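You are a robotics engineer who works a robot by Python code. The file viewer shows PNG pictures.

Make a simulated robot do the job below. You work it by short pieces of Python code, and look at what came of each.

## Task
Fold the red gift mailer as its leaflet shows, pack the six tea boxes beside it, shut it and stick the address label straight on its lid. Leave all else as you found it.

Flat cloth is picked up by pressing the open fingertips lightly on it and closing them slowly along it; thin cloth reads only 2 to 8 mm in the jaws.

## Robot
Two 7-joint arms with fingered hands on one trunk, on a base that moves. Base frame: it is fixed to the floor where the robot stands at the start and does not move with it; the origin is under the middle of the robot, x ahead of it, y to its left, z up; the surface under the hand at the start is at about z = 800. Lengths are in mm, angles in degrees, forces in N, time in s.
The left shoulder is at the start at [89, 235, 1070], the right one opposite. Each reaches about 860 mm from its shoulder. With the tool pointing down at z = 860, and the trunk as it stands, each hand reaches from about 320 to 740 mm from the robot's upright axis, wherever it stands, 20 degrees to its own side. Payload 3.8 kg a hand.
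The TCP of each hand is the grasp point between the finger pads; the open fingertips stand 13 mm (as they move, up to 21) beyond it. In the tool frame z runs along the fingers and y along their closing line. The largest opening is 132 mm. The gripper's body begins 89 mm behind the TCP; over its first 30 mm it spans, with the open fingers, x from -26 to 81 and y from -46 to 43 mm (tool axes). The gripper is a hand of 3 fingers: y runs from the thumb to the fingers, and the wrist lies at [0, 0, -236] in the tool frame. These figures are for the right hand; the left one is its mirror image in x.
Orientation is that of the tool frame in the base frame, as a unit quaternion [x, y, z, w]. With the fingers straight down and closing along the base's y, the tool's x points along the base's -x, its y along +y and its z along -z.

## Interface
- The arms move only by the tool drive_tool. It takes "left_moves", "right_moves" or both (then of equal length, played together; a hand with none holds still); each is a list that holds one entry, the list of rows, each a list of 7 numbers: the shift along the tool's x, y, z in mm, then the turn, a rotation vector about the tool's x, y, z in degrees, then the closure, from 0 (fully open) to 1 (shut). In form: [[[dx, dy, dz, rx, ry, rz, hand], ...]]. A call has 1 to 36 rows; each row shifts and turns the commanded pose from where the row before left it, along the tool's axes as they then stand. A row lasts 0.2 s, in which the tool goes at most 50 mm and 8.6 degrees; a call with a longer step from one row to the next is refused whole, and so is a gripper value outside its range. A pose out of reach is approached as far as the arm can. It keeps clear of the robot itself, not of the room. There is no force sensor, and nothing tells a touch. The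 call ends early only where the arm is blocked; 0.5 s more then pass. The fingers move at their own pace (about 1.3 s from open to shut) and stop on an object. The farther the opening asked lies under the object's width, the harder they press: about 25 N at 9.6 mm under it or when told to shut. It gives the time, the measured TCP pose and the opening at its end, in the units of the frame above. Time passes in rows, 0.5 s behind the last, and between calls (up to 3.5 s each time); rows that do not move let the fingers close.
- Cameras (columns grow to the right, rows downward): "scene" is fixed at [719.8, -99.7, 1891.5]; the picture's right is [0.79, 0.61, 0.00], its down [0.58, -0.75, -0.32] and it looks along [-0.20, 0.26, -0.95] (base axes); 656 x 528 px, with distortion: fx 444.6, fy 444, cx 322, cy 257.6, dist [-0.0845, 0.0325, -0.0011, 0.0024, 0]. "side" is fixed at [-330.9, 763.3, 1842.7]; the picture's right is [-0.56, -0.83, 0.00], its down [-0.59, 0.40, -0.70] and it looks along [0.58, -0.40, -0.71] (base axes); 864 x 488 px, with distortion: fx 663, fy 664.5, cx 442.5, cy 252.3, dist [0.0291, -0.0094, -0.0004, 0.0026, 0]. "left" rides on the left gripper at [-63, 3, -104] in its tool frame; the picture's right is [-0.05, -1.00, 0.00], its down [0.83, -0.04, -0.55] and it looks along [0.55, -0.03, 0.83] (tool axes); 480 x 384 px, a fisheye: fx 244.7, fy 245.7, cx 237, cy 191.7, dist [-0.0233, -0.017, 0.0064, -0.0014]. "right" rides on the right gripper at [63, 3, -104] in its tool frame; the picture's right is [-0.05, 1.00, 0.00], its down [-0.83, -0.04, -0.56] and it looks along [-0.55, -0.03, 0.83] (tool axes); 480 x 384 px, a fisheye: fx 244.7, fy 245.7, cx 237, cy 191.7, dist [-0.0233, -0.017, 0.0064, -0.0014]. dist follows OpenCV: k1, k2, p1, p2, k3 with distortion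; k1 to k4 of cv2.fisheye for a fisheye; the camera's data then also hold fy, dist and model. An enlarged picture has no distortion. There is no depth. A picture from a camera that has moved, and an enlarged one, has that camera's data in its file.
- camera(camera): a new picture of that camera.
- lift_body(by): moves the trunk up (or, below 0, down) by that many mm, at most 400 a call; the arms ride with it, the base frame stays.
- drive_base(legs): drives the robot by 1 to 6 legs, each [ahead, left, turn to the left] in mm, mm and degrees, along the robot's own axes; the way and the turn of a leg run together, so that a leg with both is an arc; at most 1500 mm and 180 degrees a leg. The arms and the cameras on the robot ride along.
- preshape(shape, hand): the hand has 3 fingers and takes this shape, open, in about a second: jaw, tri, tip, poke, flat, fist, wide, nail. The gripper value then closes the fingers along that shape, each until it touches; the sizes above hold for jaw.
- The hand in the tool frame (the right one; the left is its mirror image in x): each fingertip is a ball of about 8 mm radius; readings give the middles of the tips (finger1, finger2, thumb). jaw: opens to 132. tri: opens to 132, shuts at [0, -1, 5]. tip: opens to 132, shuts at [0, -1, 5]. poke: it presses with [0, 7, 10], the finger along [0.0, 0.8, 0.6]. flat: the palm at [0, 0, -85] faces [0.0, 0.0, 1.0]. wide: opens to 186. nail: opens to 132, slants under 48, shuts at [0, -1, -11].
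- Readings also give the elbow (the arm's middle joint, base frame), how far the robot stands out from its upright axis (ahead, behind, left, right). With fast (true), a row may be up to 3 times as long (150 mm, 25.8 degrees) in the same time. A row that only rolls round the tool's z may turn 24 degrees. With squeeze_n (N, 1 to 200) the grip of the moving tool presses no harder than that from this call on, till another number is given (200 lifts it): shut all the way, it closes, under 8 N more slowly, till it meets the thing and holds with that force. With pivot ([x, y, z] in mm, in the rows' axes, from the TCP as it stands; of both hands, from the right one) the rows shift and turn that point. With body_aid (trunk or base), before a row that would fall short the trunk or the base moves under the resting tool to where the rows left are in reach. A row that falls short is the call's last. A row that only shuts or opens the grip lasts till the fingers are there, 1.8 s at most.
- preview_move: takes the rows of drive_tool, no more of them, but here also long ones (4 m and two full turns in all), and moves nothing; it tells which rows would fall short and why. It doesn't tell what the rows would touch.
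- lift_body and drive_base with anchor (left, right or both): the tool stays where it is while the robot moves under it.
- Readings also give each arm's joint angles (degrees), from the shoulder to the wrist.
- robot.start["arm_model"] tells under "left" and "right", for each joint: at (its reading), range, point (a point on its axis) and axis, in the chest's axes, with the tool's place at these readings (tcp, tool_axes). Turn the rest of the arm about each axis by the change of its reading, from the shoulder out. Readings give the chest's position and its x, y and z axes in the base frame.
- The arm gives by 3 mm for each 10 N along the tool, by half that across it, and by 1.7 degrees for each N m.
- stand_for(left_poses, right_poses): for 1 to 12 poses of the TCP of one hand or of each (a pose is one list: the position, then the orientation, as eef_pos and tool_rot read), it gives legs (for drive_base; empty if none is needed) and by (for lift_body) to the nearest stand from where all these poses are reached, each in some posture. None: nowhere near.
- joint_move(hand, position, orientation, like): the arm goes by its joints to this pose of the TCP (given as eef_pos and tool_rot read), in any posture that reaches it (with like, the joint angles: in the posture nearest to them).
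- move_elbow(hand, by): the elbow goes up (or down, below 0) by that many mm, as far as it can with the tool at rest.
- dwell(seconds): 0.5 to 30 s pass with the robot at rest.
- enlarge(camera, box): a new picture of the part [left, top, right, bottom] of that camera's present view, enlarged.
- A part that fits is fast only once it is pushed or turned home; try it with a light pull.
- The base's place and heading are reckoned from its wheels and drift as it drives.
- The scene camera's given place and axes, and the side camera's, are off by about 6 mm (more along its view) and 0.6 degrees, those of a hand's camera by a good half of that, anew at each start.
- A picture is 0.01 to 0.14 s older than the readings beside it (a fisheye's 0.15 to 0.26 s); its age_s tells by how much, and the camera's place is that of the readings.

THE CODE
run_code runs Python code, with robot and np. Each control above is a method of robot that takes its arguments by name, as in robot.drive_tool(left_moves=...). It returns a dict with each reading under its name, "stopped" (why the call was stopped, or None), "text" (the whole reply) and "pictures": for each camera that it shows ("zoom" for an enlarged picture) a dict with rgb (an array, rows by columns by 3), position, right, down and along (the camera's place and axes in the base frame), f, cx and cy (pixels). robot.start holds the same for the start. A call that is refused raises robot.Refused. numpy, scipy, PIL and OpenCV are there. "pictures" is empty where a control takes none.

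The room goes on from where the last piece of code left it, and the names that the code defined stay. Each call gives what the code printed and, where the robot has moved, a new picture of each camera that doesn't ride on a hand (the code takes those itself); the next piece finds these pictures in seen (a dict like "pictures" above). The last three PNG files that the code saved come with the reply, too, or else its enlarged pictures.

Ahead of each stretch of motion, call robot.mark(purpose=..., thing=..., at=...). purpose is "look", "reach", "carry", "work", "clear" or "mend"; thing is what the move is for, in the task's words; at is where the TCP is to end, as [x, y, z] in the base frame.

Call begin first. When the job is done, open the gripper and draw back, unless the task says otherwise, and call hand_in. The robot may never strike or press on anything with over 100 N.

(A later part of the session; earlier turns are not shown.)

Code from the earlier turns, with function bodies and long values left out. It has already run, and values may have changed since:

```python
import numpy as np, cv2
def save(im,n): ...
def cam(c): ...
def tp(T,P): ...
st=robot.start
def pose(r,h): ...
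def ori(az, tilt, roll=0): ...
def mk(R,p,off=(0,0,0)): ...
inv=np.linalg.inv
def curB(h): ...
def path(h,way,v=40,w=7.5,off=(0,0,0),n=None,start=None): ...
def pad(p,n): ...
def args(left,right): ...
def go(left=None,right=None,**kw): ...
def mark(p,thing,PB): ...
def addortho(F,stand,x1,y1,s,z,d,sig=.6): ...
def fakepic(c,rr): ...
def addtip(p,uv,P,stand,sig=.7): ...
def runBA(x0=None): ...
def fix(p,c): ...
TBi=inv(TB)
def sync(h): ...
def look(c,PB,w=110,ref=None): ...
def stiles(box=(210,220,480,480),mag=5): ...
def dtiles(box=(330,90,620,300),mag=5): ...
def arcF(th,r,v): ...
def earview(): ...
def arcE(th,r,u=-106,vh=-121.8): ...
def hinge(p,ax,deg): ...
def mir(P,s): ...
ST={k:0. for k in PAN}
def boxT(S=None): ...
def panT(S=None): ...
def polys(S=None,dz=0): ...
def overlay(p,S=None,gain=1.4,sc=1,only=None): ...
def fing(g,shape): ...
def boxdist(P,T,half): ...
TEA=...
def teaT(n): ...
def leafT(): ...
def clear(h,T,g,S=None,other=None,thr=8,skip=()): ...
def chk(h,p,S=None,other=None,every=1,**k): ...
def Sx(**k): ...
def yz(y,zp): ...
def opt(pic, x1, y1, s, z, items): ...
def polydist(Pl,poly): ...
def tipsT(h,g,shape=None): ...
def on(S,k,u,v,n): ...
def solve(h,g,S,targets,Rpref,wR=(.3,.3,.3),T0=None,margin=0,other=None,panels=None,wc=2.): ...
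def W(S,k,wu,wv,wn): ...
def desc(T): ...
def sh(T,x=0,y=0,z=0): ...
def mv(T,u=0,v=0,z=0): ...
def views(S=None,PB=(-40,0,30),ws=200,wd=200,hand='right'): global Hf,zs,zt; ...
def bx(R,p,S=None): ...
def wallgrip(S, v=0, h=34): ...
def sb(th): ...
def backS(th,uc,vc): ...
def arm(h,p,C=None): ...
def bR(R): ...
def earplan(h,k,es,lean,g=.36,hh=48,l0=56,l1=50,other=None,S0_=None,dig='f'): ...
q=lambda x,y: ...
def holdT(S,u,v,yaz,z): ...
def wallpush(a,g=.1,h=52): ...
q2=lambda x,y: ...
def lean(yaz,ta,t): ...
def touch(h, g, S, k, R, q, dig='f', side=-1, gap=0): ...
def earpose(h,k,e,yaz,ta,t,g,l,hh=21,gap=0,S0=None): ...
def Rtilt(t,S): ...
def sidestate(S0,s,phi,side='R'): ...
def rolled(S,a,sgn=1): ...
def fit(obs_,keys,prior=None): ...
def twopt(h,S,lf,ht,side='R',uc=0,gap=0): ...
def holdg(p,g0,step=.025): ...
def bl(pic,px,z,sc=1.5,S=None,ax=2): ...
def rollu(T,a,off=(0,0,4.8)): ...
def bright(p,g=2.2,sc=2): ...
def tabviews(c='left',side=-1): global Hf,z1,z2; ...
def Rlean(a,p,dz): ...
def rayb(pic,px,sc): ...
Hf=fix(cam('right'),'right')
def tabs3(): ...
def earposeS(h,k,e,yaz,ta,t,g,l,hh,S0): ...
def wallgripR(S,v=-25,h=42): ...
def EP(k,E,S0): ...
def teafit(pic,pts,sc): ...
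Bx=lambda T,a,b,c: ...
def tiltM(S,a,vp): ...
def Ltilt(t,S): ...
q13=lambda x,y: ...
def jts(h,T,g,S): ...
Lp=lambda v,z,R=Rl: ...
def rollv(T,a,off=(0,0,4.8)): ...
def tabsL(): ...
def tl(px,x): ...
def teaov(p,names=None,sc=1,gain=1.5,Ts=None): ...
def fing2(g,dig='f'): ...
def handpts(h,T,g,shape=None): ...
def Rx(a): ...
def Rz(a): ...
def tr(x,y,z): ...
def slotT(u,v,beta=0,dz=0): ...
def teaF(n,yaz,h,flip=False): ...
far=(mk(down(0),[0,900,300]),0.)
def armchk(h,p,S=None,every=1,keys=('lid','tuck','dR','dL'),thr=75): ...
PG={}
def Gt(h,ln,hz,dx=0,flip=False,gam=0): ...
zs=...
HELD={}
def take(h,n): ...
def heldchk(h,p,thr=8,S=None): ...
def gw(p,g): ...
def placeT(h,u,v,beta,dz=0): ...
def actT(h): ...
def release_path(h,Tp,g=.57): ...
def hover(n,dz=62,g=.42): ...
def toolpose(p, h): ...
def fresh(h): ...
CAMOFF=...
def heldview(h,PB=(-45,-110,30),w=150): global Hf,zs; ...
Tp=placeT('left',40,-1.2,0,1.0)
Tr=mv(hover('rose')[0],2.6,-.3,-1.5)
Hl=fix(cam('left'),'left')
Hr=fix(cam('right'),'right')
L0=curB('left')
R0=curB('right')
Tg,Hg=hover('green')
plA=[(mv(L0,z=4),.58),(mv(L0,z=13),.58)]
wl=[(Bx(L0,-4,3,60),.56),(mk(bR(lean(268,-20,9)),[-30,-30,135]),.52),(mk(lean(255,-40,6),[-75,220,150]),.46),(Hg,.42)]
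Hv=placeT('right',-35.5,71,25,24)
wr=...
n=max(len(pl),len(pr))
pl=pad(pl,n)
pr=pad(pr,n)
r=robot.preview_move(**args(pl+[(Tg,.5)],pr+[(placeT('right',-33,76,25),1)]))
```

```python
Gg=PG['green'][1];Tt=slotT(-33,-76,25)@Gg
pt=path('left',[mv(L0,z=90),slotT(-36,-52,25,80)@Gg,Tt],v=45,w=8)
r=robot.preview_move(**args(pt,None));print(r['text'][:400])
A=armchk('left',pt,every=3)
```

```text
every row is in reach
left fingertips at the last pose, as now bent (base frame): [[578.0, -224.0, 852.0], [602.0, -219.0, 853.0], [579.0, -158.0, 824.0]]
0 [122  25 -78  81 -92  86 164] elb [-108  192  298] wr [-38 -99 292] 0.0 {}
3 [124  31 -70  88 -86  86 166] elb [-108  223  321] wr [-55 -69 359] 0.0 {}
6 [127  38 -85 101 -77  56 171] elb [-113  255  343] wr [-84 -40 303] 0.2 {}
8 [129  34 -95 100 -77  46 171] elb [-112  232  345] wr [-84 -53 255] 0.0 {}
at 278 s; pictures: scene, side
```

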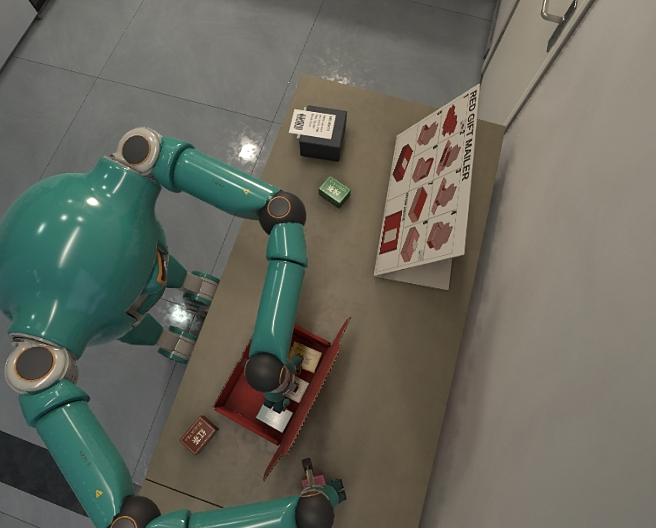

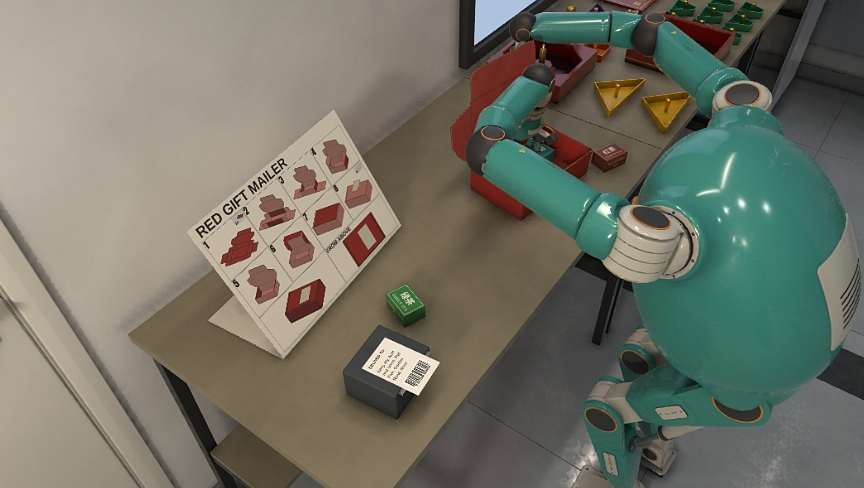

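```python
PG['green']=('left',Gt('left',-6,27.5),None,None,250,None)
Tg,Hg=hover('green');wl[-1]=(Hg,.42);wl[-2]=(mk(lean(255,-40,0),[-75,220,150]),.46)
pl=pad(plA+path('left',wl,v=46,w=7.5,start=plA[-1]),len(pr))
chk('left',pl,other=pr,thr=10,skip=('white','mint','jasmine'));A=armchk('left',pl+[(Tg,.5)],every=20)
mark('carry','rose tea box',placeT('right',-33,76,25))
go(pl,pr)
def heldview(h,PB=(-45,-110,30),w=150):
    global Hf,zs
    Hf=fix(cam(h),h);Ts=[actT(h)]+[teaT(n) for n in TEA if np.hypot(TEA[n][0]-ST['u'],TEA[n][1]-ST['v'])<130]
    print('held in box frame',(inv(boxT())@Ts[0])[:3,3].round(1))
    im=teaov(Hf,Ts=Ts,sc=2,gain=1.7);ov=overlay(Hf,ST,sc=2,gain=1.7,only=['floor']);save(np.maximum(im,ov),'b')
    zs=look('side',PB,w);save(teaov(zs,Ts=Ts,gain=1.5),'a')
heldview('right',(-45,-85,30))
Hl=fix(cam('left'),'left');save(teaov(Hl,['green'],sc=2,gain=1.2),'c')
```

```text
0 [120  24 -79  81 -93  85 164] elb [-107  191  290] wr [-38 -99 277] 0.0 {}
17 [ 96  96 -74 106 -80  85 103] elb [-302  525  320] wr [-39 393 266] 0.0 {}
t 282.2
left tcp [-60.7 402.5  91.8] err [ 1.9  1.5 -1.1] rot [0.1 0.2 0.1] w 75.2 
   tips [[-87.8, 363.5, 88.1], [-65.0, 356.1, 85.8], [-45.9, 446.6, 88.1]] tool [[-12.3, 45.7, 5.1], [11.7, 45.3, 4.8], [0.0, -46.5, 3.7]] 
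   q [102.  97. -71. 104. -77.  93. 102.] elbow [-307.  525.  335.]
right tcp [-71.6 -39.4  62.4] err [-1.6 -2.2 -1.2] rot [ 0.1  0.1 -0.1] w 44.9 
   tips [[-78.4, -7.5, 69.9], [-55.5, -13.2, 71.0], [-75.5, -65.0, 45.9]] tool [[12.2, 30.7, 5.5], [-11.3, 29.4, 4.8], [-0.2, -30.5, 4.0]] 
   q [109.  66. -75. 124.  89. -61.   4.] elbow [-166. -426.  299.]
held in box frame [-36.7  58.9  50.2]
at 282 s; pictures: scene, side, b.png, a.png, c.png
```

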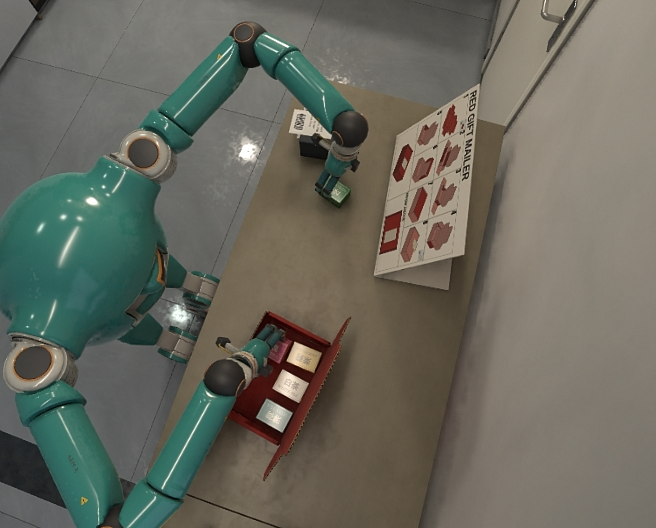

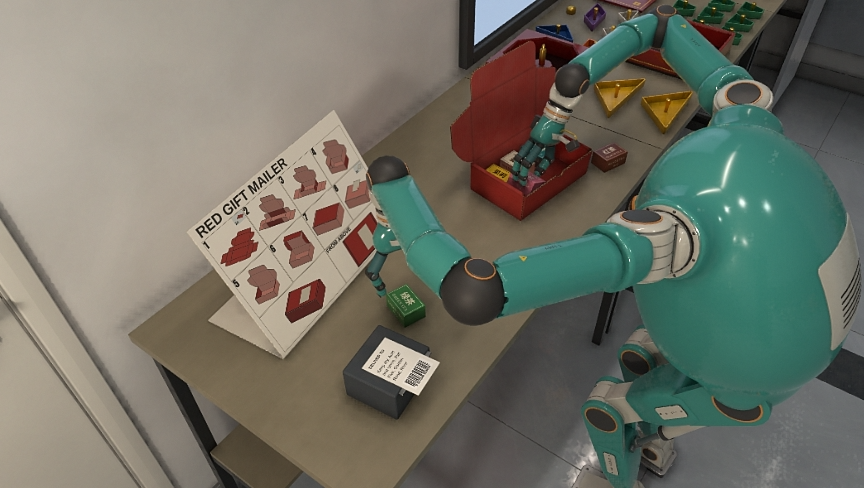

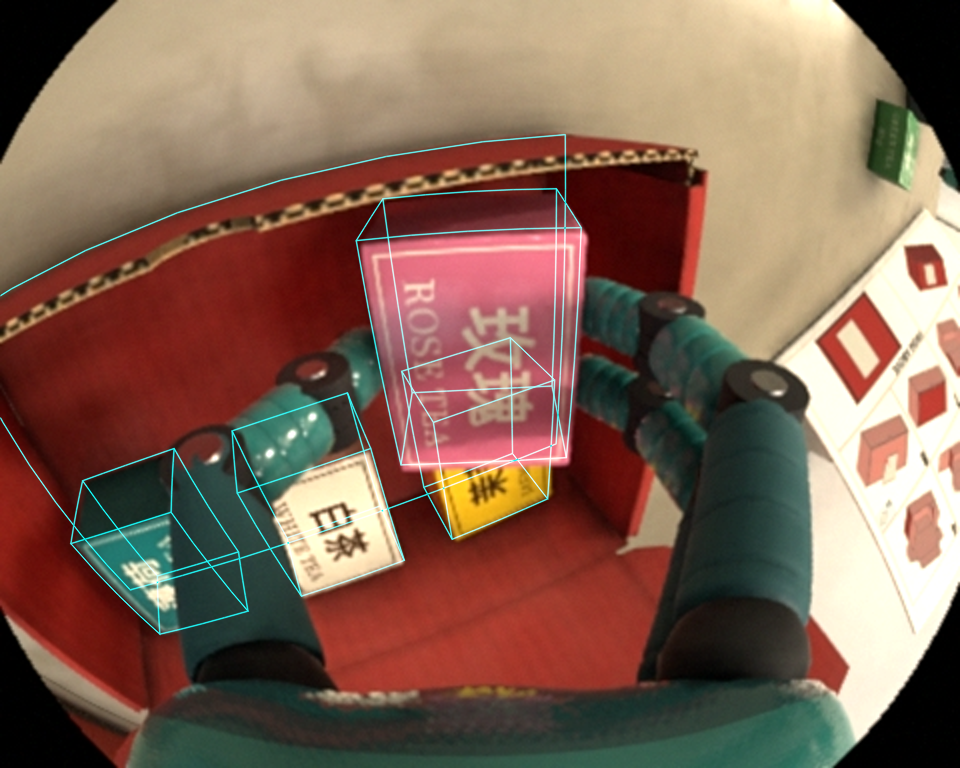

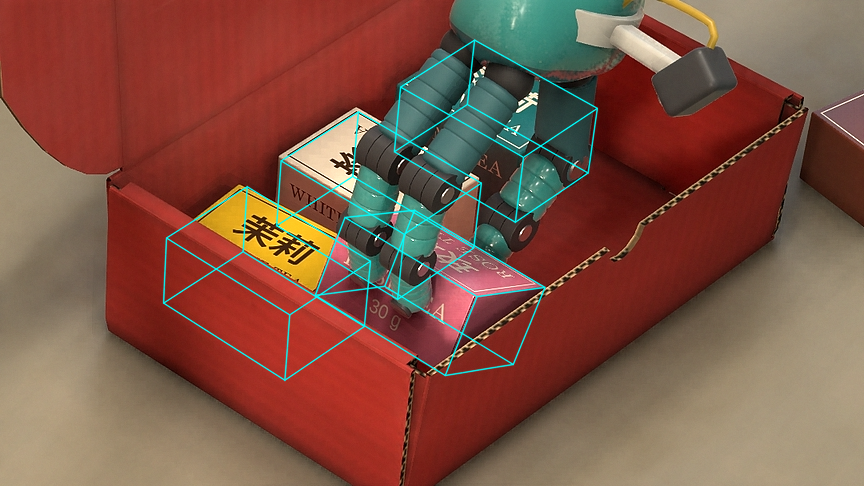

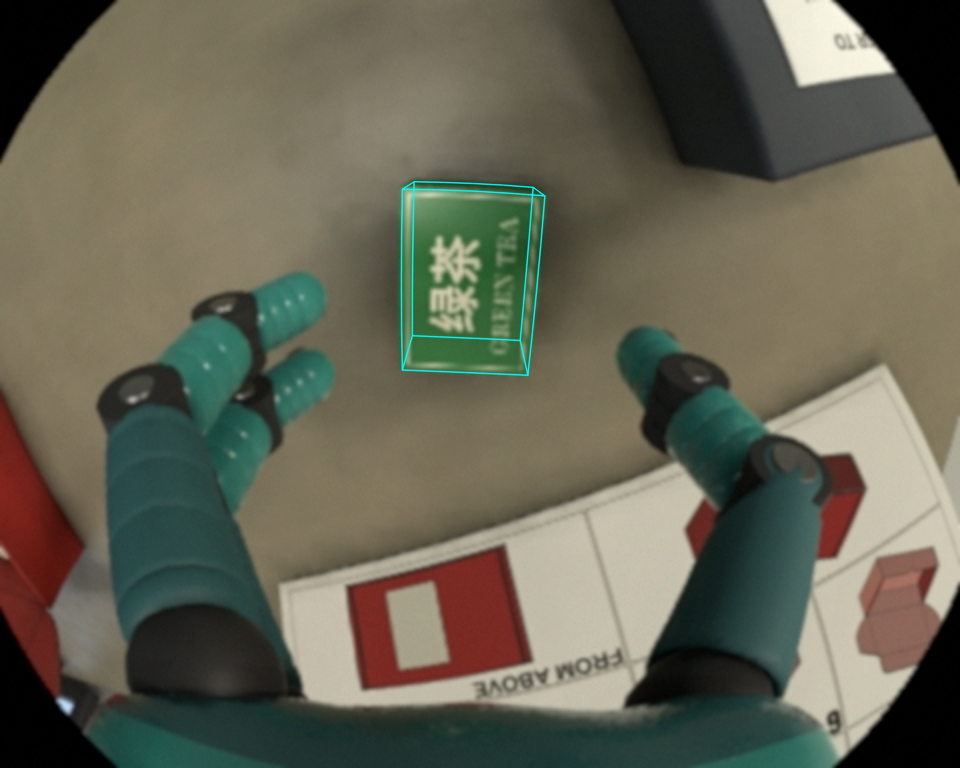

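```python
Tp=placeT('right',-30.8,77.5,25,.6)
print(clear('right',Tp,.57,other=far,thr=9))
pr=path('right',[placeT('right',-33,76,25,7),Tp],v=9,n=6)+[(Tp,.57)]
Tg=mv(hover('green')[0],-1.4,-1.1,1.0)
pl=path('left',[(mv(Tg,0,0,25),.45),(Tg,.5)],v=20,n=6)+[(Tg,1.)]
print(len(pl),len(pr))
mark('carry','rose tea box',Tp)
go(pl,pr)
TEA['rose']=[*tp(boxT(),[-32.5,75.5,0])[:2],ST['yaw'],2.3]
Hl=fix(cam('left'),'left');Hr=fix(cam('right'),'right')
save(np.hstack([teaov(Hl,['green'],sc=1.7,gain=1.3),teaov(Hr,['rose','jasmine','white'],sc=1.7,gain=1.3)]),'b')
```

```text
{'eFL:f1m': 7.5, 'TL:f1d': 8.1, 'TL:f1m': 4.1, 'TL:f2d': 8.3, 'TL:f2m': 4.7, 'IL:f1tip': 8.4, 'IL:f1d': 4.8, 'IL:f1m': 1.9, 'IL:f2tip': 9.0, 'IL:f2d': 5.4, 'IL:f2m': 2.5}
7 7
t 285.2
left tcp [-65.3 401.3  30.8] err [-1.3  1.3 -1.1] rot [0.1 0.2 0.1] w 45.9 
   tips [[-87.4, 376.5, 26.9], [-65.3, 368.0, 24.2], [-55.6, 431.0, 27.3]] tool [[-12.3, 30.6, 5.3], [11.5, 31.4, 5.4], [-0.2, -31.3, 3.5]] 
   q [ 95.  96. -73. 106. -81.  85. 103.] elbow [-300.  523.  319.]
right tcp [-65.2 -32.7  39.8] err [-0.8 -1.2 -0.4] rot [ 0.1  0.1 -0.1] w 55.5 
   tips [[-71.2, 4.4, 49.2], [-47.0, -0.8, 50.7], [-70.7, -63.6, 20.1]] tool [[12.3, 36.2, 6.0], [-12.4, 35.8, 5.3], [0.6, -36.8, 4.5]] 
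   q [107.  64. -76. 122.  86. -59.   4.] elbow [-161. -419.  285.]
at 285 s; pictures: scene, side, b.png
```

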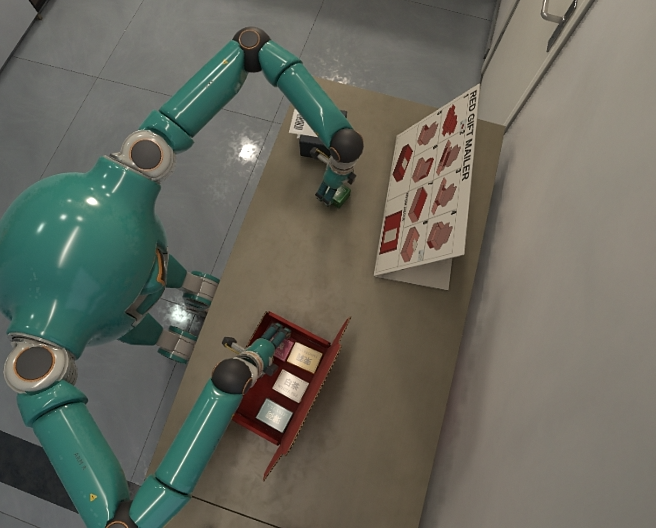

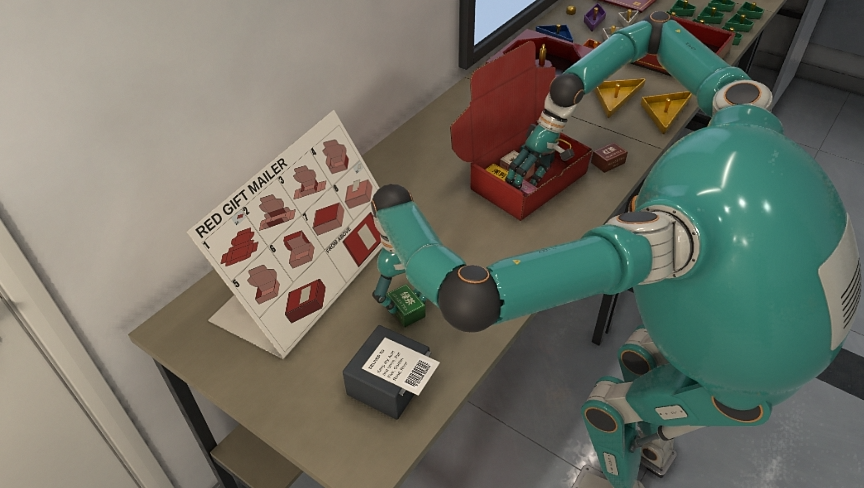

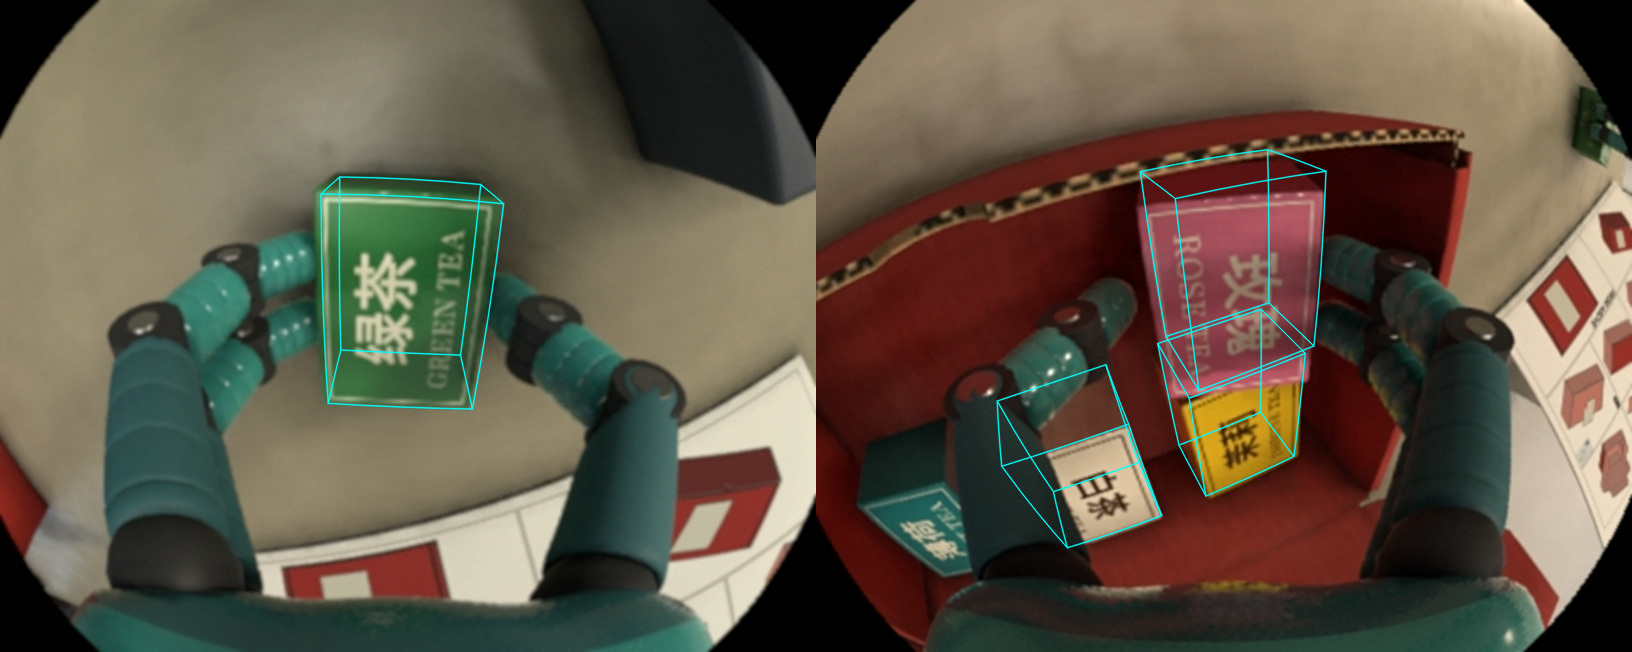

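```python
TEA['green']=[-63.6,401.0,-19.2,0];take('left','green')
L0=curB('left');R0=curB('right')
PG['black']=('right',Gt('right',3,29.5),None,None,160,None)
Tk,Hk=hover('black',70)
prA=[(sh(R0,z=-4),.57),(sh(R0,z=-11),.57),(sh(R0,z=-22),.57)]
wr=[(sh(R0,z=-72),.55),(mk(bR(lean(110,80,14)),[-110,-150,135]),.5),(mk(lean(140,70,6),[-150,-245,130]),.45),(Hk,.42)]
pr=prA+path('right',wr,v=42,w=8,start=prA[-1])
Hv=placeT('left',-35.5,-71,25,24)
wl=[mv(L0,0,-10,50),mk(lean(254,-150,8),[-80,270,135]),mk(bR(lean(268,-105,16)),[-72,30,145]),placeT('left',-36,-48,25,84),Hv]
pl=[(L0,1.)]*2+path('left',wl,v=42,w=7.5)
print(len(pl),len(pr));n=max(len(pl),len(pr));pl=pad(pl,n);pr=pad(pr,n)
chk('left',gw(pl,.64),other=pr,thr=10);heldchk('left',pl[2:],12);chk('right',pr,other=pl,thr=10,skip=('rose',))
print([round(np.linalg.norm(tp(a[0],[0,0,-236])-tp(b[0],[0,0,-236]))) for a,b in zip(pl,pr)])
A=armchk('right',pr+[(Tk,.5)],every=6);A=armchk('left',pl+[(placeT('left',-33,-76,25),1)],every=7)
r=robot.preview_move(**args(pl+[(placeT('left',-33,-76,25),1)]*2,pr+[(mv(Tk,z=35),.5),(Tk,.5)]));print(r['text'][:200])
```

```text
19 17
held 15 {'mint': 11.0}
held 16 {'F': 11.6, 'mint': 6.1}
0 {'TL:f1d': 8.9, 'TL:f1m': 5.9, 'TL:f2d': 9.3, 'TL:f2m': 6.6, 'IL:f1d': 6.5, 'IL:f1m': 4.1, 'IL:f2d': 7.1, 'IL:f2m': 4.9}
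1 {'IL:f1d': 9.9, 'IL:f1m': 9.2}
[524, 527, 530, 523, 516, 504, 483, 461, 443, 424, 404, 384, 363, 345, 326, 305, 279, 272, 273]
0 [107  64 -76 122  87 -60   3] elb [-162 -419  286] wr [ -92 -130  257] 0.0 {}
6 [114  79 -68 128 105 -74 -16] elb [-219 -472  341] wr [-119 -190  356] 0.0 {}
12 [112  97 -66 135 111 -84 -70] elb [-302 -523  354] wr [-155 -262  365] 0.0 {}
18 [107 104 -68 139 107 -82 -98] elb [-340 -536  355] wr [-171 -290  339] 0.0 {}
19 [ 98 101 -74 141  95 -74 -96] elb [-326 -536  336] wr [-171 -290  269] 0.0 {}
0 [ 95  96 -73 106 -81  85 103] elb [-303  526  320] wr [-41 392 267] 0.0 {}
7 [111  83 -66 113 -67  95 132] elb [-238  485  336] wr [-51 254 371] 0.0 {}
14 [118  45 -68  99 -70  79 160] elb [-119  309  316] wr [-44  22 359] 0.0 {}
19 [112  30 -74  90 -79  68 161] elb [-107  235  257] wr [-48 -58 254] 0.0 {}
every row is in reach
left fingertips at the last pose, as now bent (base frame): [[575.0, -220.0, 853.0], [599.0, -217.0, 850.0], [577.0, -163.0, 826.0]]
right fingertips at the last pose, as now ben
at 285 s; pictures: scene, side
```

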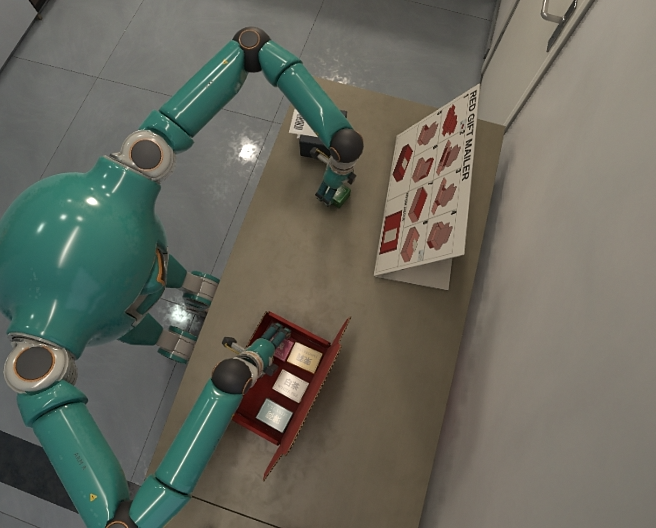

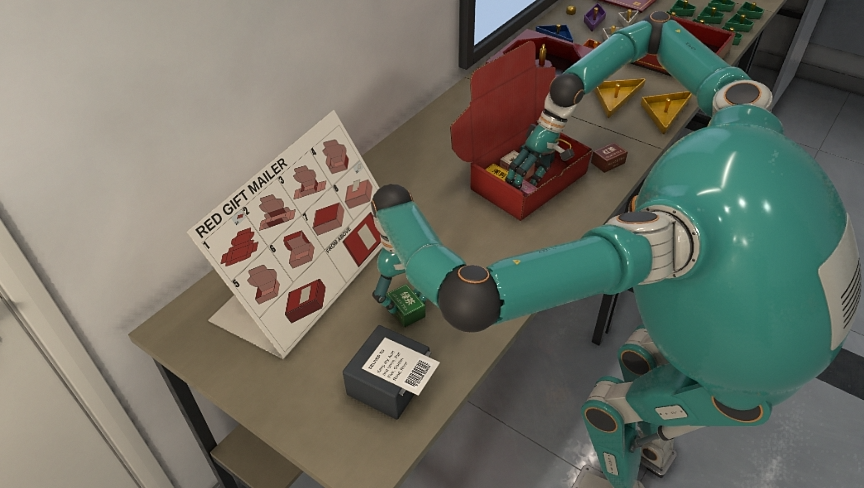

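```python
mark('carry','green tea box',placeT('left',-33,-76,25))
go(pl,pr)
heldview('left',(-55,-110,30))
Hr=fix(cam('right'),'right');save(teaov(Hr,['black'],sc=2,gain=1.4),'c')
```

```text
t 289.5
left tcp [ -89.9 -147.6   63. ] err [ 0.5 -0.5 -2.6] rot [ 0.1  0.  -0.1] w 45.4 
   tips [[-107.2, -174.6, 72.3], [-84.1, -180.1, 70.2], [-86.3, -120.9, 46.7]] tool [[-12.3, 30.6, 5.3], [11.5, 31.4, 5.4], [-0.2, -31.3, 3.5]] 
   q [114.  31. -73.  91. -77.  69. 162.] elbow [-105.  241.  270.]
right tcp [-168.1 -280.3  103. ] err [-1.6 -2.2  0.1] rot [-0.1  0.1  0. ] w 75.7 
   tips [[-216.2, -275.2, 95.6], [-207.3, -251.9, 98.3], [-124.2, -296.1, 99.2]] tool [[12.4, 46.8, 6.8], [-12.6, 46.6, 5.4], [-0.4, -46.7, 3.8]] 
   q [105. 104. -65. 139. 108. -82. -99.] elbow [-342. -536.  353.]
held in box frame [-35.  -61.7  48.7]
at 289 s; pictures: scene, side, b.png, a.png, c.png
```

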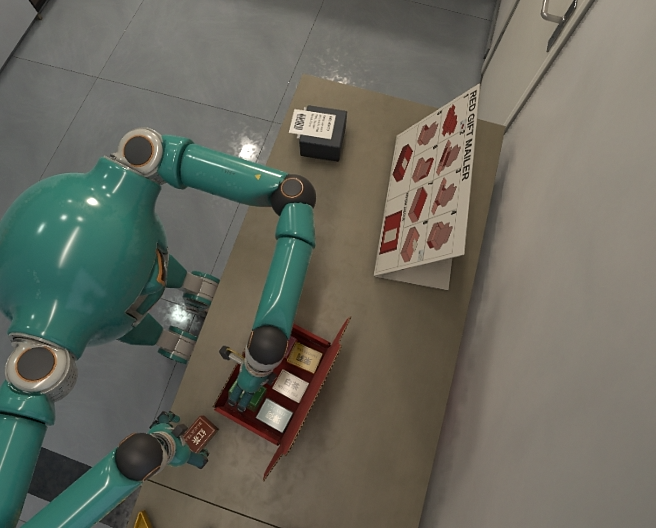

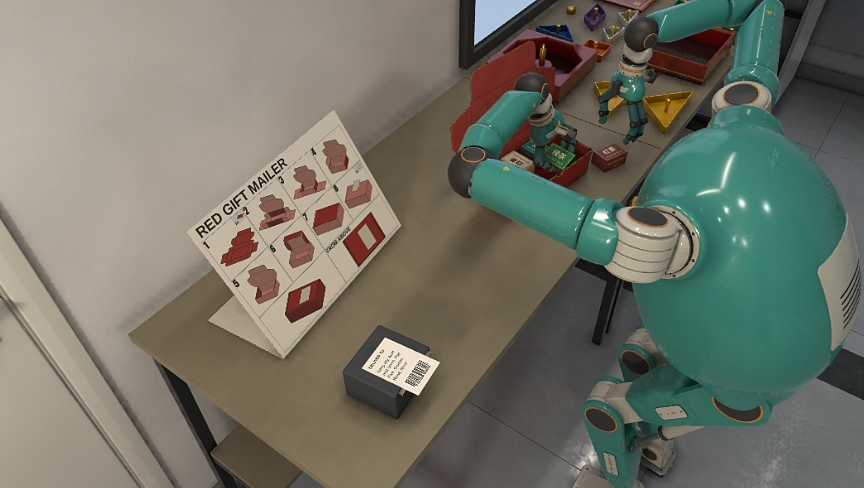

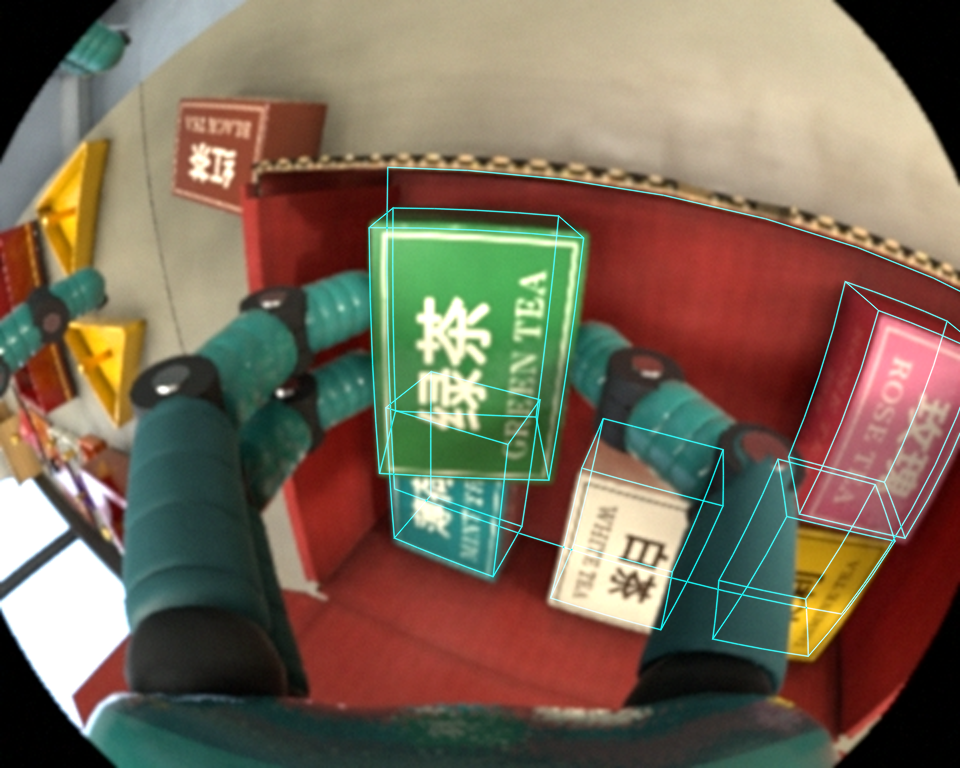

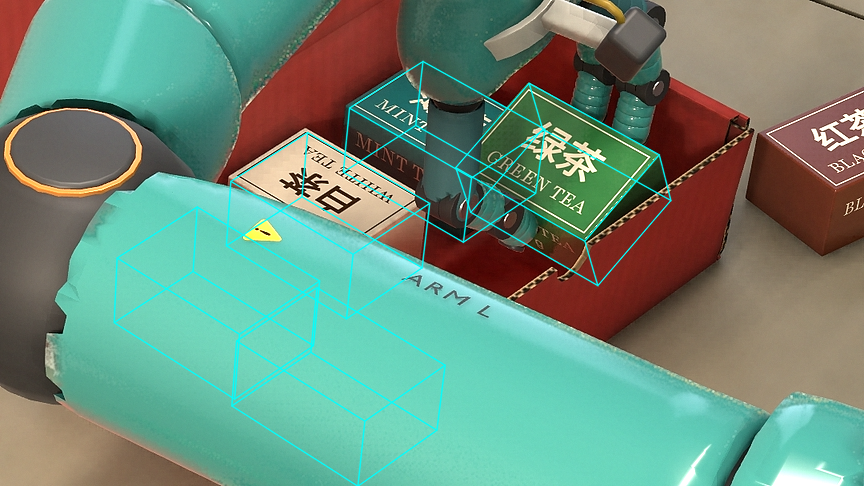

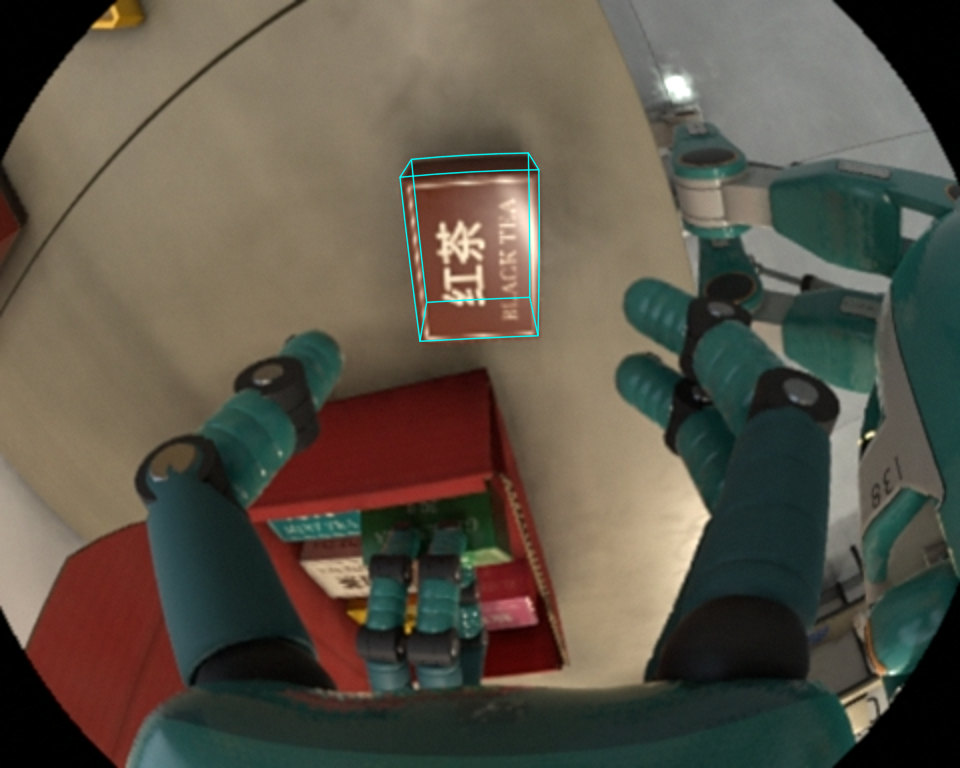

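```python
Tp=placeT('left',-32.3,-76.2,25,2.0)
print(clear('left',Tp,.57,other=far,thr=7))
pl=path('left',[placeT('left',-34,-75,25,8),Tp],v=9,n=7)+[(Tp,.57)]
Tk=mv(hover('black')[0],1.4,1.8,0)
pr=path('right',[(mv(Tk,0,0,25),.45),(Tk,.5)],v=20,n=7)+[(Tk,1.)]
print(len(pl),len(pr));chk('right',gw(pr,.45),other=pl,thr=10,skip=('black',))
mark('carry','green tea box',Tp)
go(pl,pr)
TEA['green']=[*tp(boxT(),[-32,-76,0])[:2],ST['yaw'],2.3]
Hl=fix(cam('left'),'left');Hr=fix(cam('right'),'right')
save(np.hstack([teaov(Hl,['green','mint','rose'],sc=1.7,gain=1.3),teaov(Hr,['black'],sc=1.7,gain=1.3)]),'b')
```

```text
{'TR:f2m': 6.0, 'IR:f1m': 5.6, 'IR:f2d': 6.7, 'IR:f2m': 4.0}
8 8
t 292.5
left tcp [ -89.  -150.8   44.1] err [-1.   1.9  0.5] rot [0.1 0.1 0.1] w 56.2 
   tips [[-106.8, -182.5, 56.0], [-83.2, -187.1, 54.4], [-85.0, -119.0, 24.7]] tool [[-12.2, 35.9, 4.9], [11.9, 36.0, 4.1], [-0.5, -37.2, 4.2]] 
   q [113.  30. -74.  90. -79.  68. 161.] elbow [-106.  234.  258.]
right tcp [-167.3 -277.3   32. ] err [-2.2 -1.  -0.9] rot [-0.1  0.1  0. ] w 46.0 
   tips [[-200.6, -277.4, 26.1], [-191.5, -255.5, 26.5], [-138.5, -286.5, 27.9]] tool [[12.0, 31.1, 5.3], [-11.7, 30.3, 6.1], [-1.3, -30.2, 4.1]] 
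   q [100. 101. -76. 141.  95. -73. -96.] elbow [-324. -534.  336.]
at 292 s; pictures: scene, side, b.png
```

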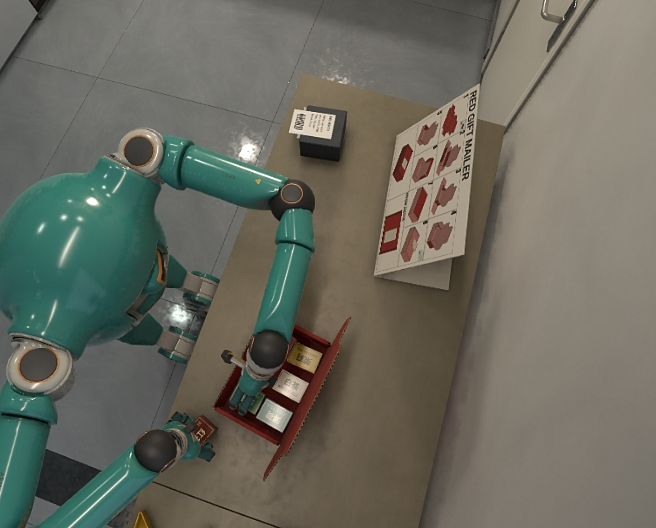

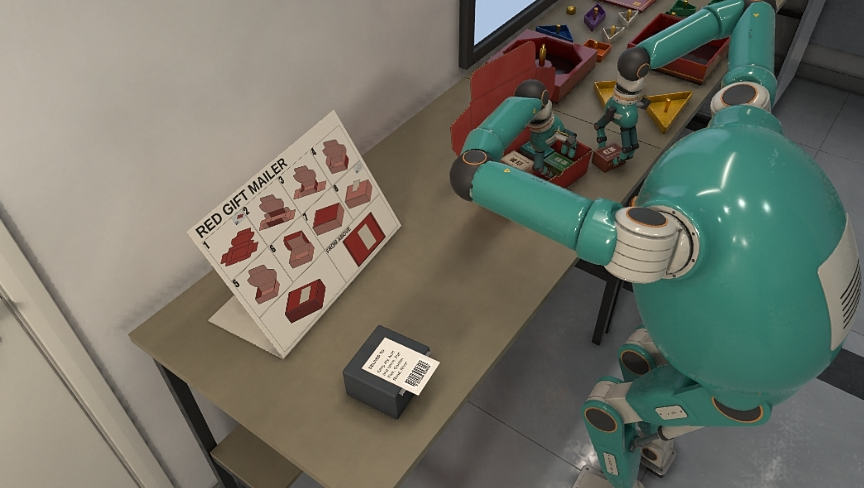

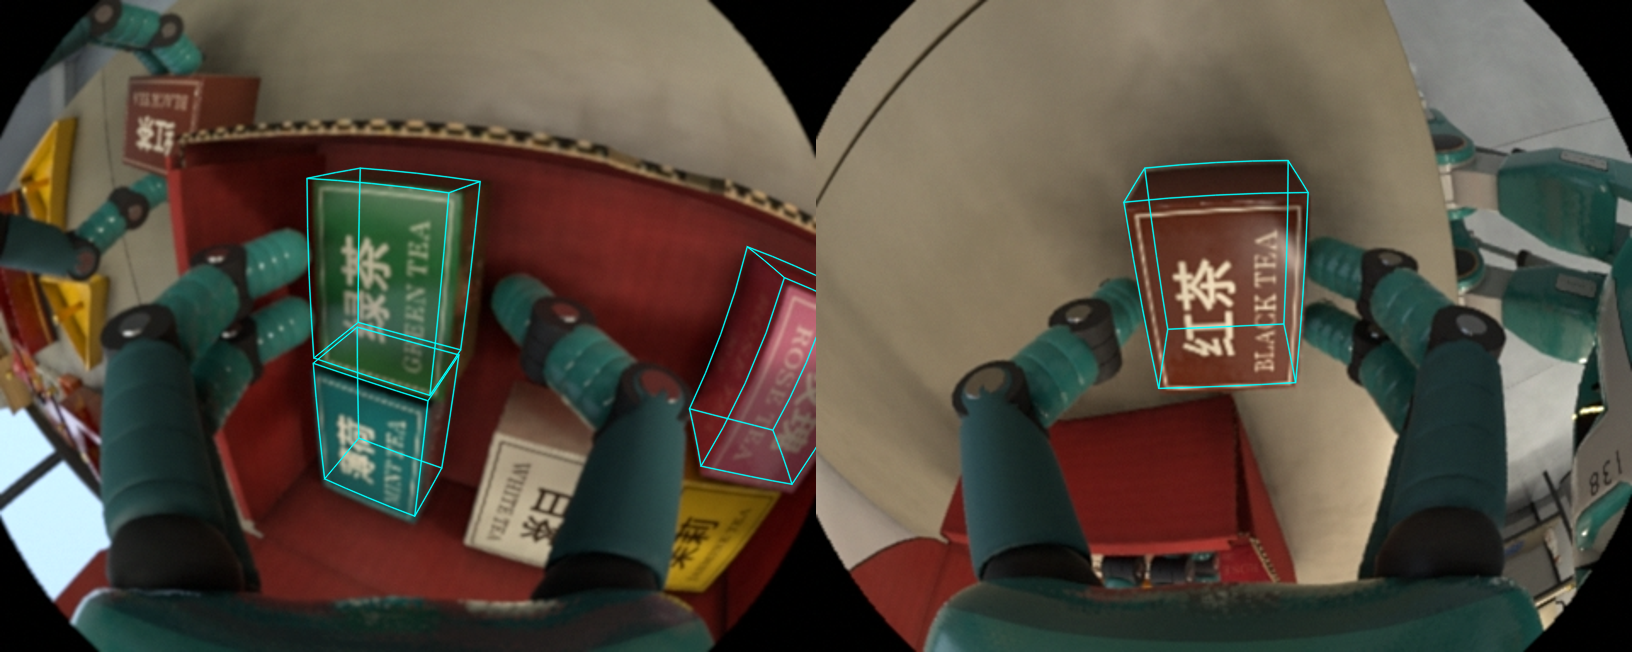

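```python
TEA['black']=[-166.3,-277.8,-110.5,0];take('right','black')
ST.update(B=85.5,lid=-1.5,dL=0,dR=5,tuck=-1)
SL0=dict(ST)
def lidS(B=None,lid=None,**k):
    S=dict(ST);S.update(k)
    if B is not None:S['B']=B
    if lid is not None:S['lid']=lid
    return S
def touch2(h,g,S,k,R,q_,dig,side=-1,gap=0):
    T,n,pp=touch(h,g,S,k,R,q_,dig,side,gap);return T,n,(pp-[152.5,0,0])*[1,np.sign(q_[1]),1]-[0,112.2,0]
for az,ti,ro in [(-92,62,0),(-92,62,25),(-92,62,-25),(-100,65,-20),(-96,68,-30)]:
    print(az,ti,ro)
    for th,B,l in [(0,85.5,-1.5),(13,90,8),(45,90,5),(70,88,0),(90,85.5,-1.5),(124,84.5,-4)]:
        S=lidS(B,l,dL=th);R=bR(ori(az,ti,ro));dig='f1' if th<90 else 'f2'
        T,n,pp=touch2('left',.9,S,'dL',R,(152.5+56,112.2+46),dig)
        print('  ',th,n,pp.round(),T[:3,3].round(),{k:v for k,v in clear('left',T,.9,S,other=far,thr=14).items() if k[:2]!='dL'})
z1=look('side',on(ST,'tuck',330,0,0),170);save(overlay(z1,ST,gain=1.5,sc=1.3),'a')
```

```text
-92 62 0
   0 f1m [ 80.  56. -13.] [ 99.  50. 117.] {}
   13 f1tip [ 56.  46. -10.] [ 65.  57. 118.] {}
   45 f1tip [ 56.  46. -10.] [ 42.  53. 116.] {}
   70 f1tip [ 56.  46. -10.] [ 35.  40. 120.] {}
   90 f2tip [ 56.  46. -10.] [ 10.  29. 123.] {}
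   124 f2tip [ 56.  46. -10.] [ 13.   1. 125.] {}
-92 62 25
   0 f1m [ 86.  66. -12.] [112.  45. 121.] {}
   13 f1m [ 78.  58. -13.] [ 73.  53. 124.] {}
   45 f1tip [ 56.  46. -10.] [ 47.  49. 122.] {}
   70 f1tip [ 56.  46. -10.] [ 39.  36. 126.] {}
   90 f2tip [ 56.  46. -10.] [ 18.  29. 120.] {}
   124 f2tip [ 56.  46. -10.] [ 20.   1. 122.] {}
-92 62 -25
   0 f1tip [ 56.  46. -10.] [ 87.  54. 114.] {}
   13 f1tip [ 56.  46. -10.] [ 58.  60. 115.] {}
   45 f1tip [ 56.  46. -10.] [ 35.  56. 113.] {}
   70 f1tip [ 56.  46. -10.] [ 28.  43. 117.] {}
   90 f1d [68. 68. -9.] [  4.  28. 129.] {}
   124 f2tip [ 56.  46. -10.] [  7.  -1. 131.] {}
-100 65 -20
   0 f1tip [ 56.  46. -10.] [ 90.  52. 114.] {'leaf:wrist': 0.4}
   13 f1tip [ 56.  46. -10.] [ 61.  57. 115.] {}
   45 f1tip [ 56.  46. -10.] [ 38.  54. 113.] {}
   70 f1tip [ 56.  46. -10.] [ 31.  40. 117.] {}
   90 f2tip [ 56.  46. -10.] [  7.  29. 127.] {}
   124 f2tip [ 56.  46. -10.] [ 10.   1. 129.] {}
-96 68 -30
   0 f1tip [ 56.  46. -10.] [ 86.  53. 112.] {'leaf:wrist': 7.3}
   13 f1tip [ 56.  46. -10.] [ 57.  58. 113.] {}
   45 f1tip [ 56.  46. -10.] [ 34.  55. 111.] {}
   70 f1tip [ 56.  46. -10.] [ 27.  41. 115.] {}
   90 f1tip [64. 68. -8.] [  4.  27. 129.] {}
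   124 f2tip [ 56.  46. -10.] [  7.  -1. 131.] {}
at 292 s; pictures: a.png
```

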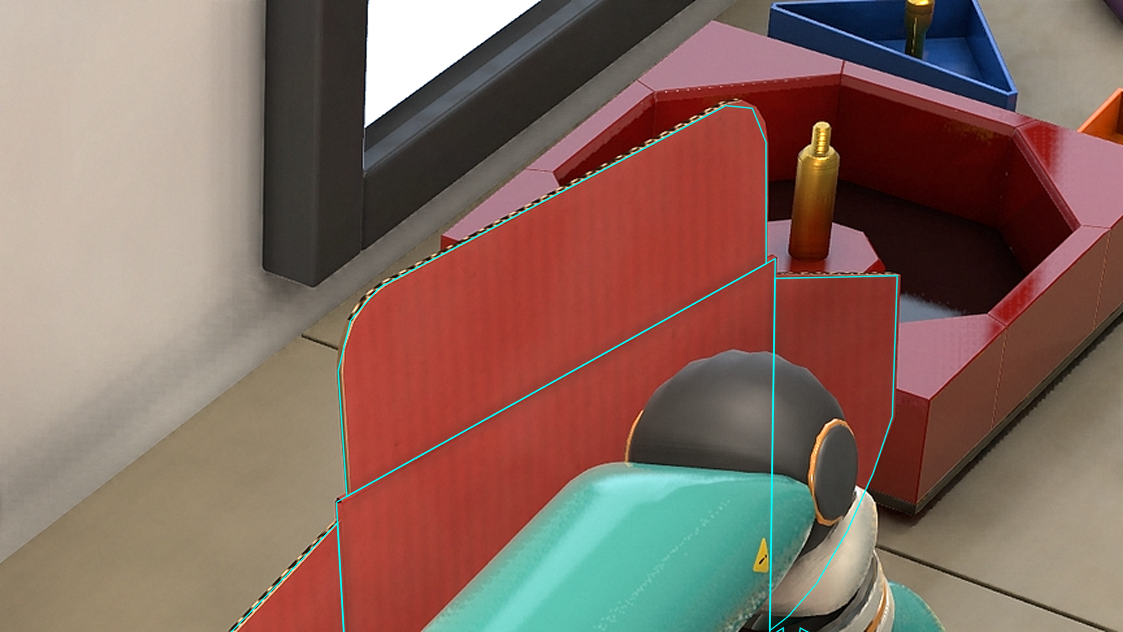

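```python
def dflap(h,th,B,l,s,d,dig,ro,gap=0,g=.9,S0_=None):
    m=1 if h=='left' else -1;k='dL' if h=='left' else 'dR'
    S=lidS(B,l,**{k:th});R=bR(ori(-92*m,62,ro*m))
    T,n,pp=touch2(h,g,S,k,R,(152.5+s,m*(112.2+d)),dig,gap=gap);return T,S,n,pp
Tpre,_,n_,pp=dflap('left',0,85.5,-1.5,58,49,'f1',-25,gap=10);print(desc(Tpre),n_,pp)
L0=curB('left');R0=curB('right')
plA=[(sh(L0,z=-4),.57),(sh(L0,z=-11),.57),(sh(L0,z=-22),.57)]
wl=[(sh(L0,z=-72),.6),(mk(bR(ori(-91,36,-6)),tp(boxT(),[-25,50,150])),.72),(mk(bR(ori(-92,54,-17)),tp(boxT(),[25,195,140])),.88),(Bx(Tpre,0,46,6),.9),(Tpre,.9)]
pl=plA+path('left',wl,v=38,w=8,start=plA[-1])
Hv=placeT('right',-34.5,-1,0,44)
wr=[mv(R0,0,-2,55),mk(bR(lean(145,60,3)),[-150,-235,130]),mk(bR(lean(105,10,3)),[-105,-140,138]),placeT('right',-35,-6,0,88),Hv]
pr=[(R0,1.)]*3+path('right',wr,v=36,w=7.5)
print(len(pl),len(pr));n=max(len(pl),len(pr));pl=pad(pl,n);pr=pad(pr,n)
chk('left',pl,other=pr,thr=11,skip=('green',));chk('right',gw(pr,.64),other=pl,thr=10);heldchk('right',pr[3:],10)
print([round(np.linalg.norm(tp(a[0],[0,0,-236])-tp(b[0],[0,0,-236]))) for a,b in zip(pl,pr)])
A=armchk('right',pr,every=7);A=armchk('left',pl,every=4,thr=110)
r=robot.preview_move(**args(pl,pr));print(r['text'][:100])
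```

```text
tcp [ 98.  55. 115.] tilt 62 toward -101 yaz -56 f1tip [ 57.5  48.8 -20. ]
17 18
0 {'TR:f1m': 9.8, 'TR:f2d': 10.6, 'TR:f2m': 8.1, 'IR:f1d': 9.6, 'IR:f1m': 8.6, 'IR:f2d': 8.4, 'IR:f2m': 6.7}
14 {'leaf:box': 6.4}
16 {'dL:f1tip': 10.0, 'dL:f1d': 10.9}
17 {'dL:f1tip': 10.0, 'dL:f1d': 10.9}
[262, 264, 269, 275, 293, 318, 350, 384, 415, 444, 472, 496, 505, 510, 506, 454, 431, 428]
0 [100 101 -76 141  95 -73 -96] elb [-324 -535  337] wr [-169 -288  269] 0.0 {}
7 [114  96 -68 137 109 -87 -71] elb [-295 -518  356] wr [-160 -251  364] 0.0 {}
14 [124  66 -75 121 105 -90  -5] elb [-170 -408  362] wr [-104 -117  370] 0.0 {}
17 [120  60 -79 118  97 -85   4] elb [-148 -384  336] wr [-91 -91 315] 0.0 {}
0 [113  30 -74  90 -79  68 161] elb [-106  236  260] wr [-47 -57 260] 0.0 {}
4 [117  35 -70  91 -73  74 160] elb [-107  260  293] wr [-35 -29 322] 0.0 {}
8 [103  62 -58 106 -64  65 153] elb [-162  416  273] wr [-22 156 327] 0.0 {}
12 [ 91  63 -50  80 -46  75 130] elb [-179  435  228] wr [ 80 290 264] 0.0 {}
16 [ 95  50 -52  58 -45  78 126] elb [-141  368  211] wr [138 260 226] 0.0 {'leaf': 72}
17 [ 95  50 -52  58 -45  78 126] elb [-141  368  211] wr [138 260 226] 0.0 {'leaf': 72}
every row is in reach
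left fingertips at the last pose, as now bent (base frame): [[699.0, 47.0, 947
at 292 s; pictures: scene, side
```

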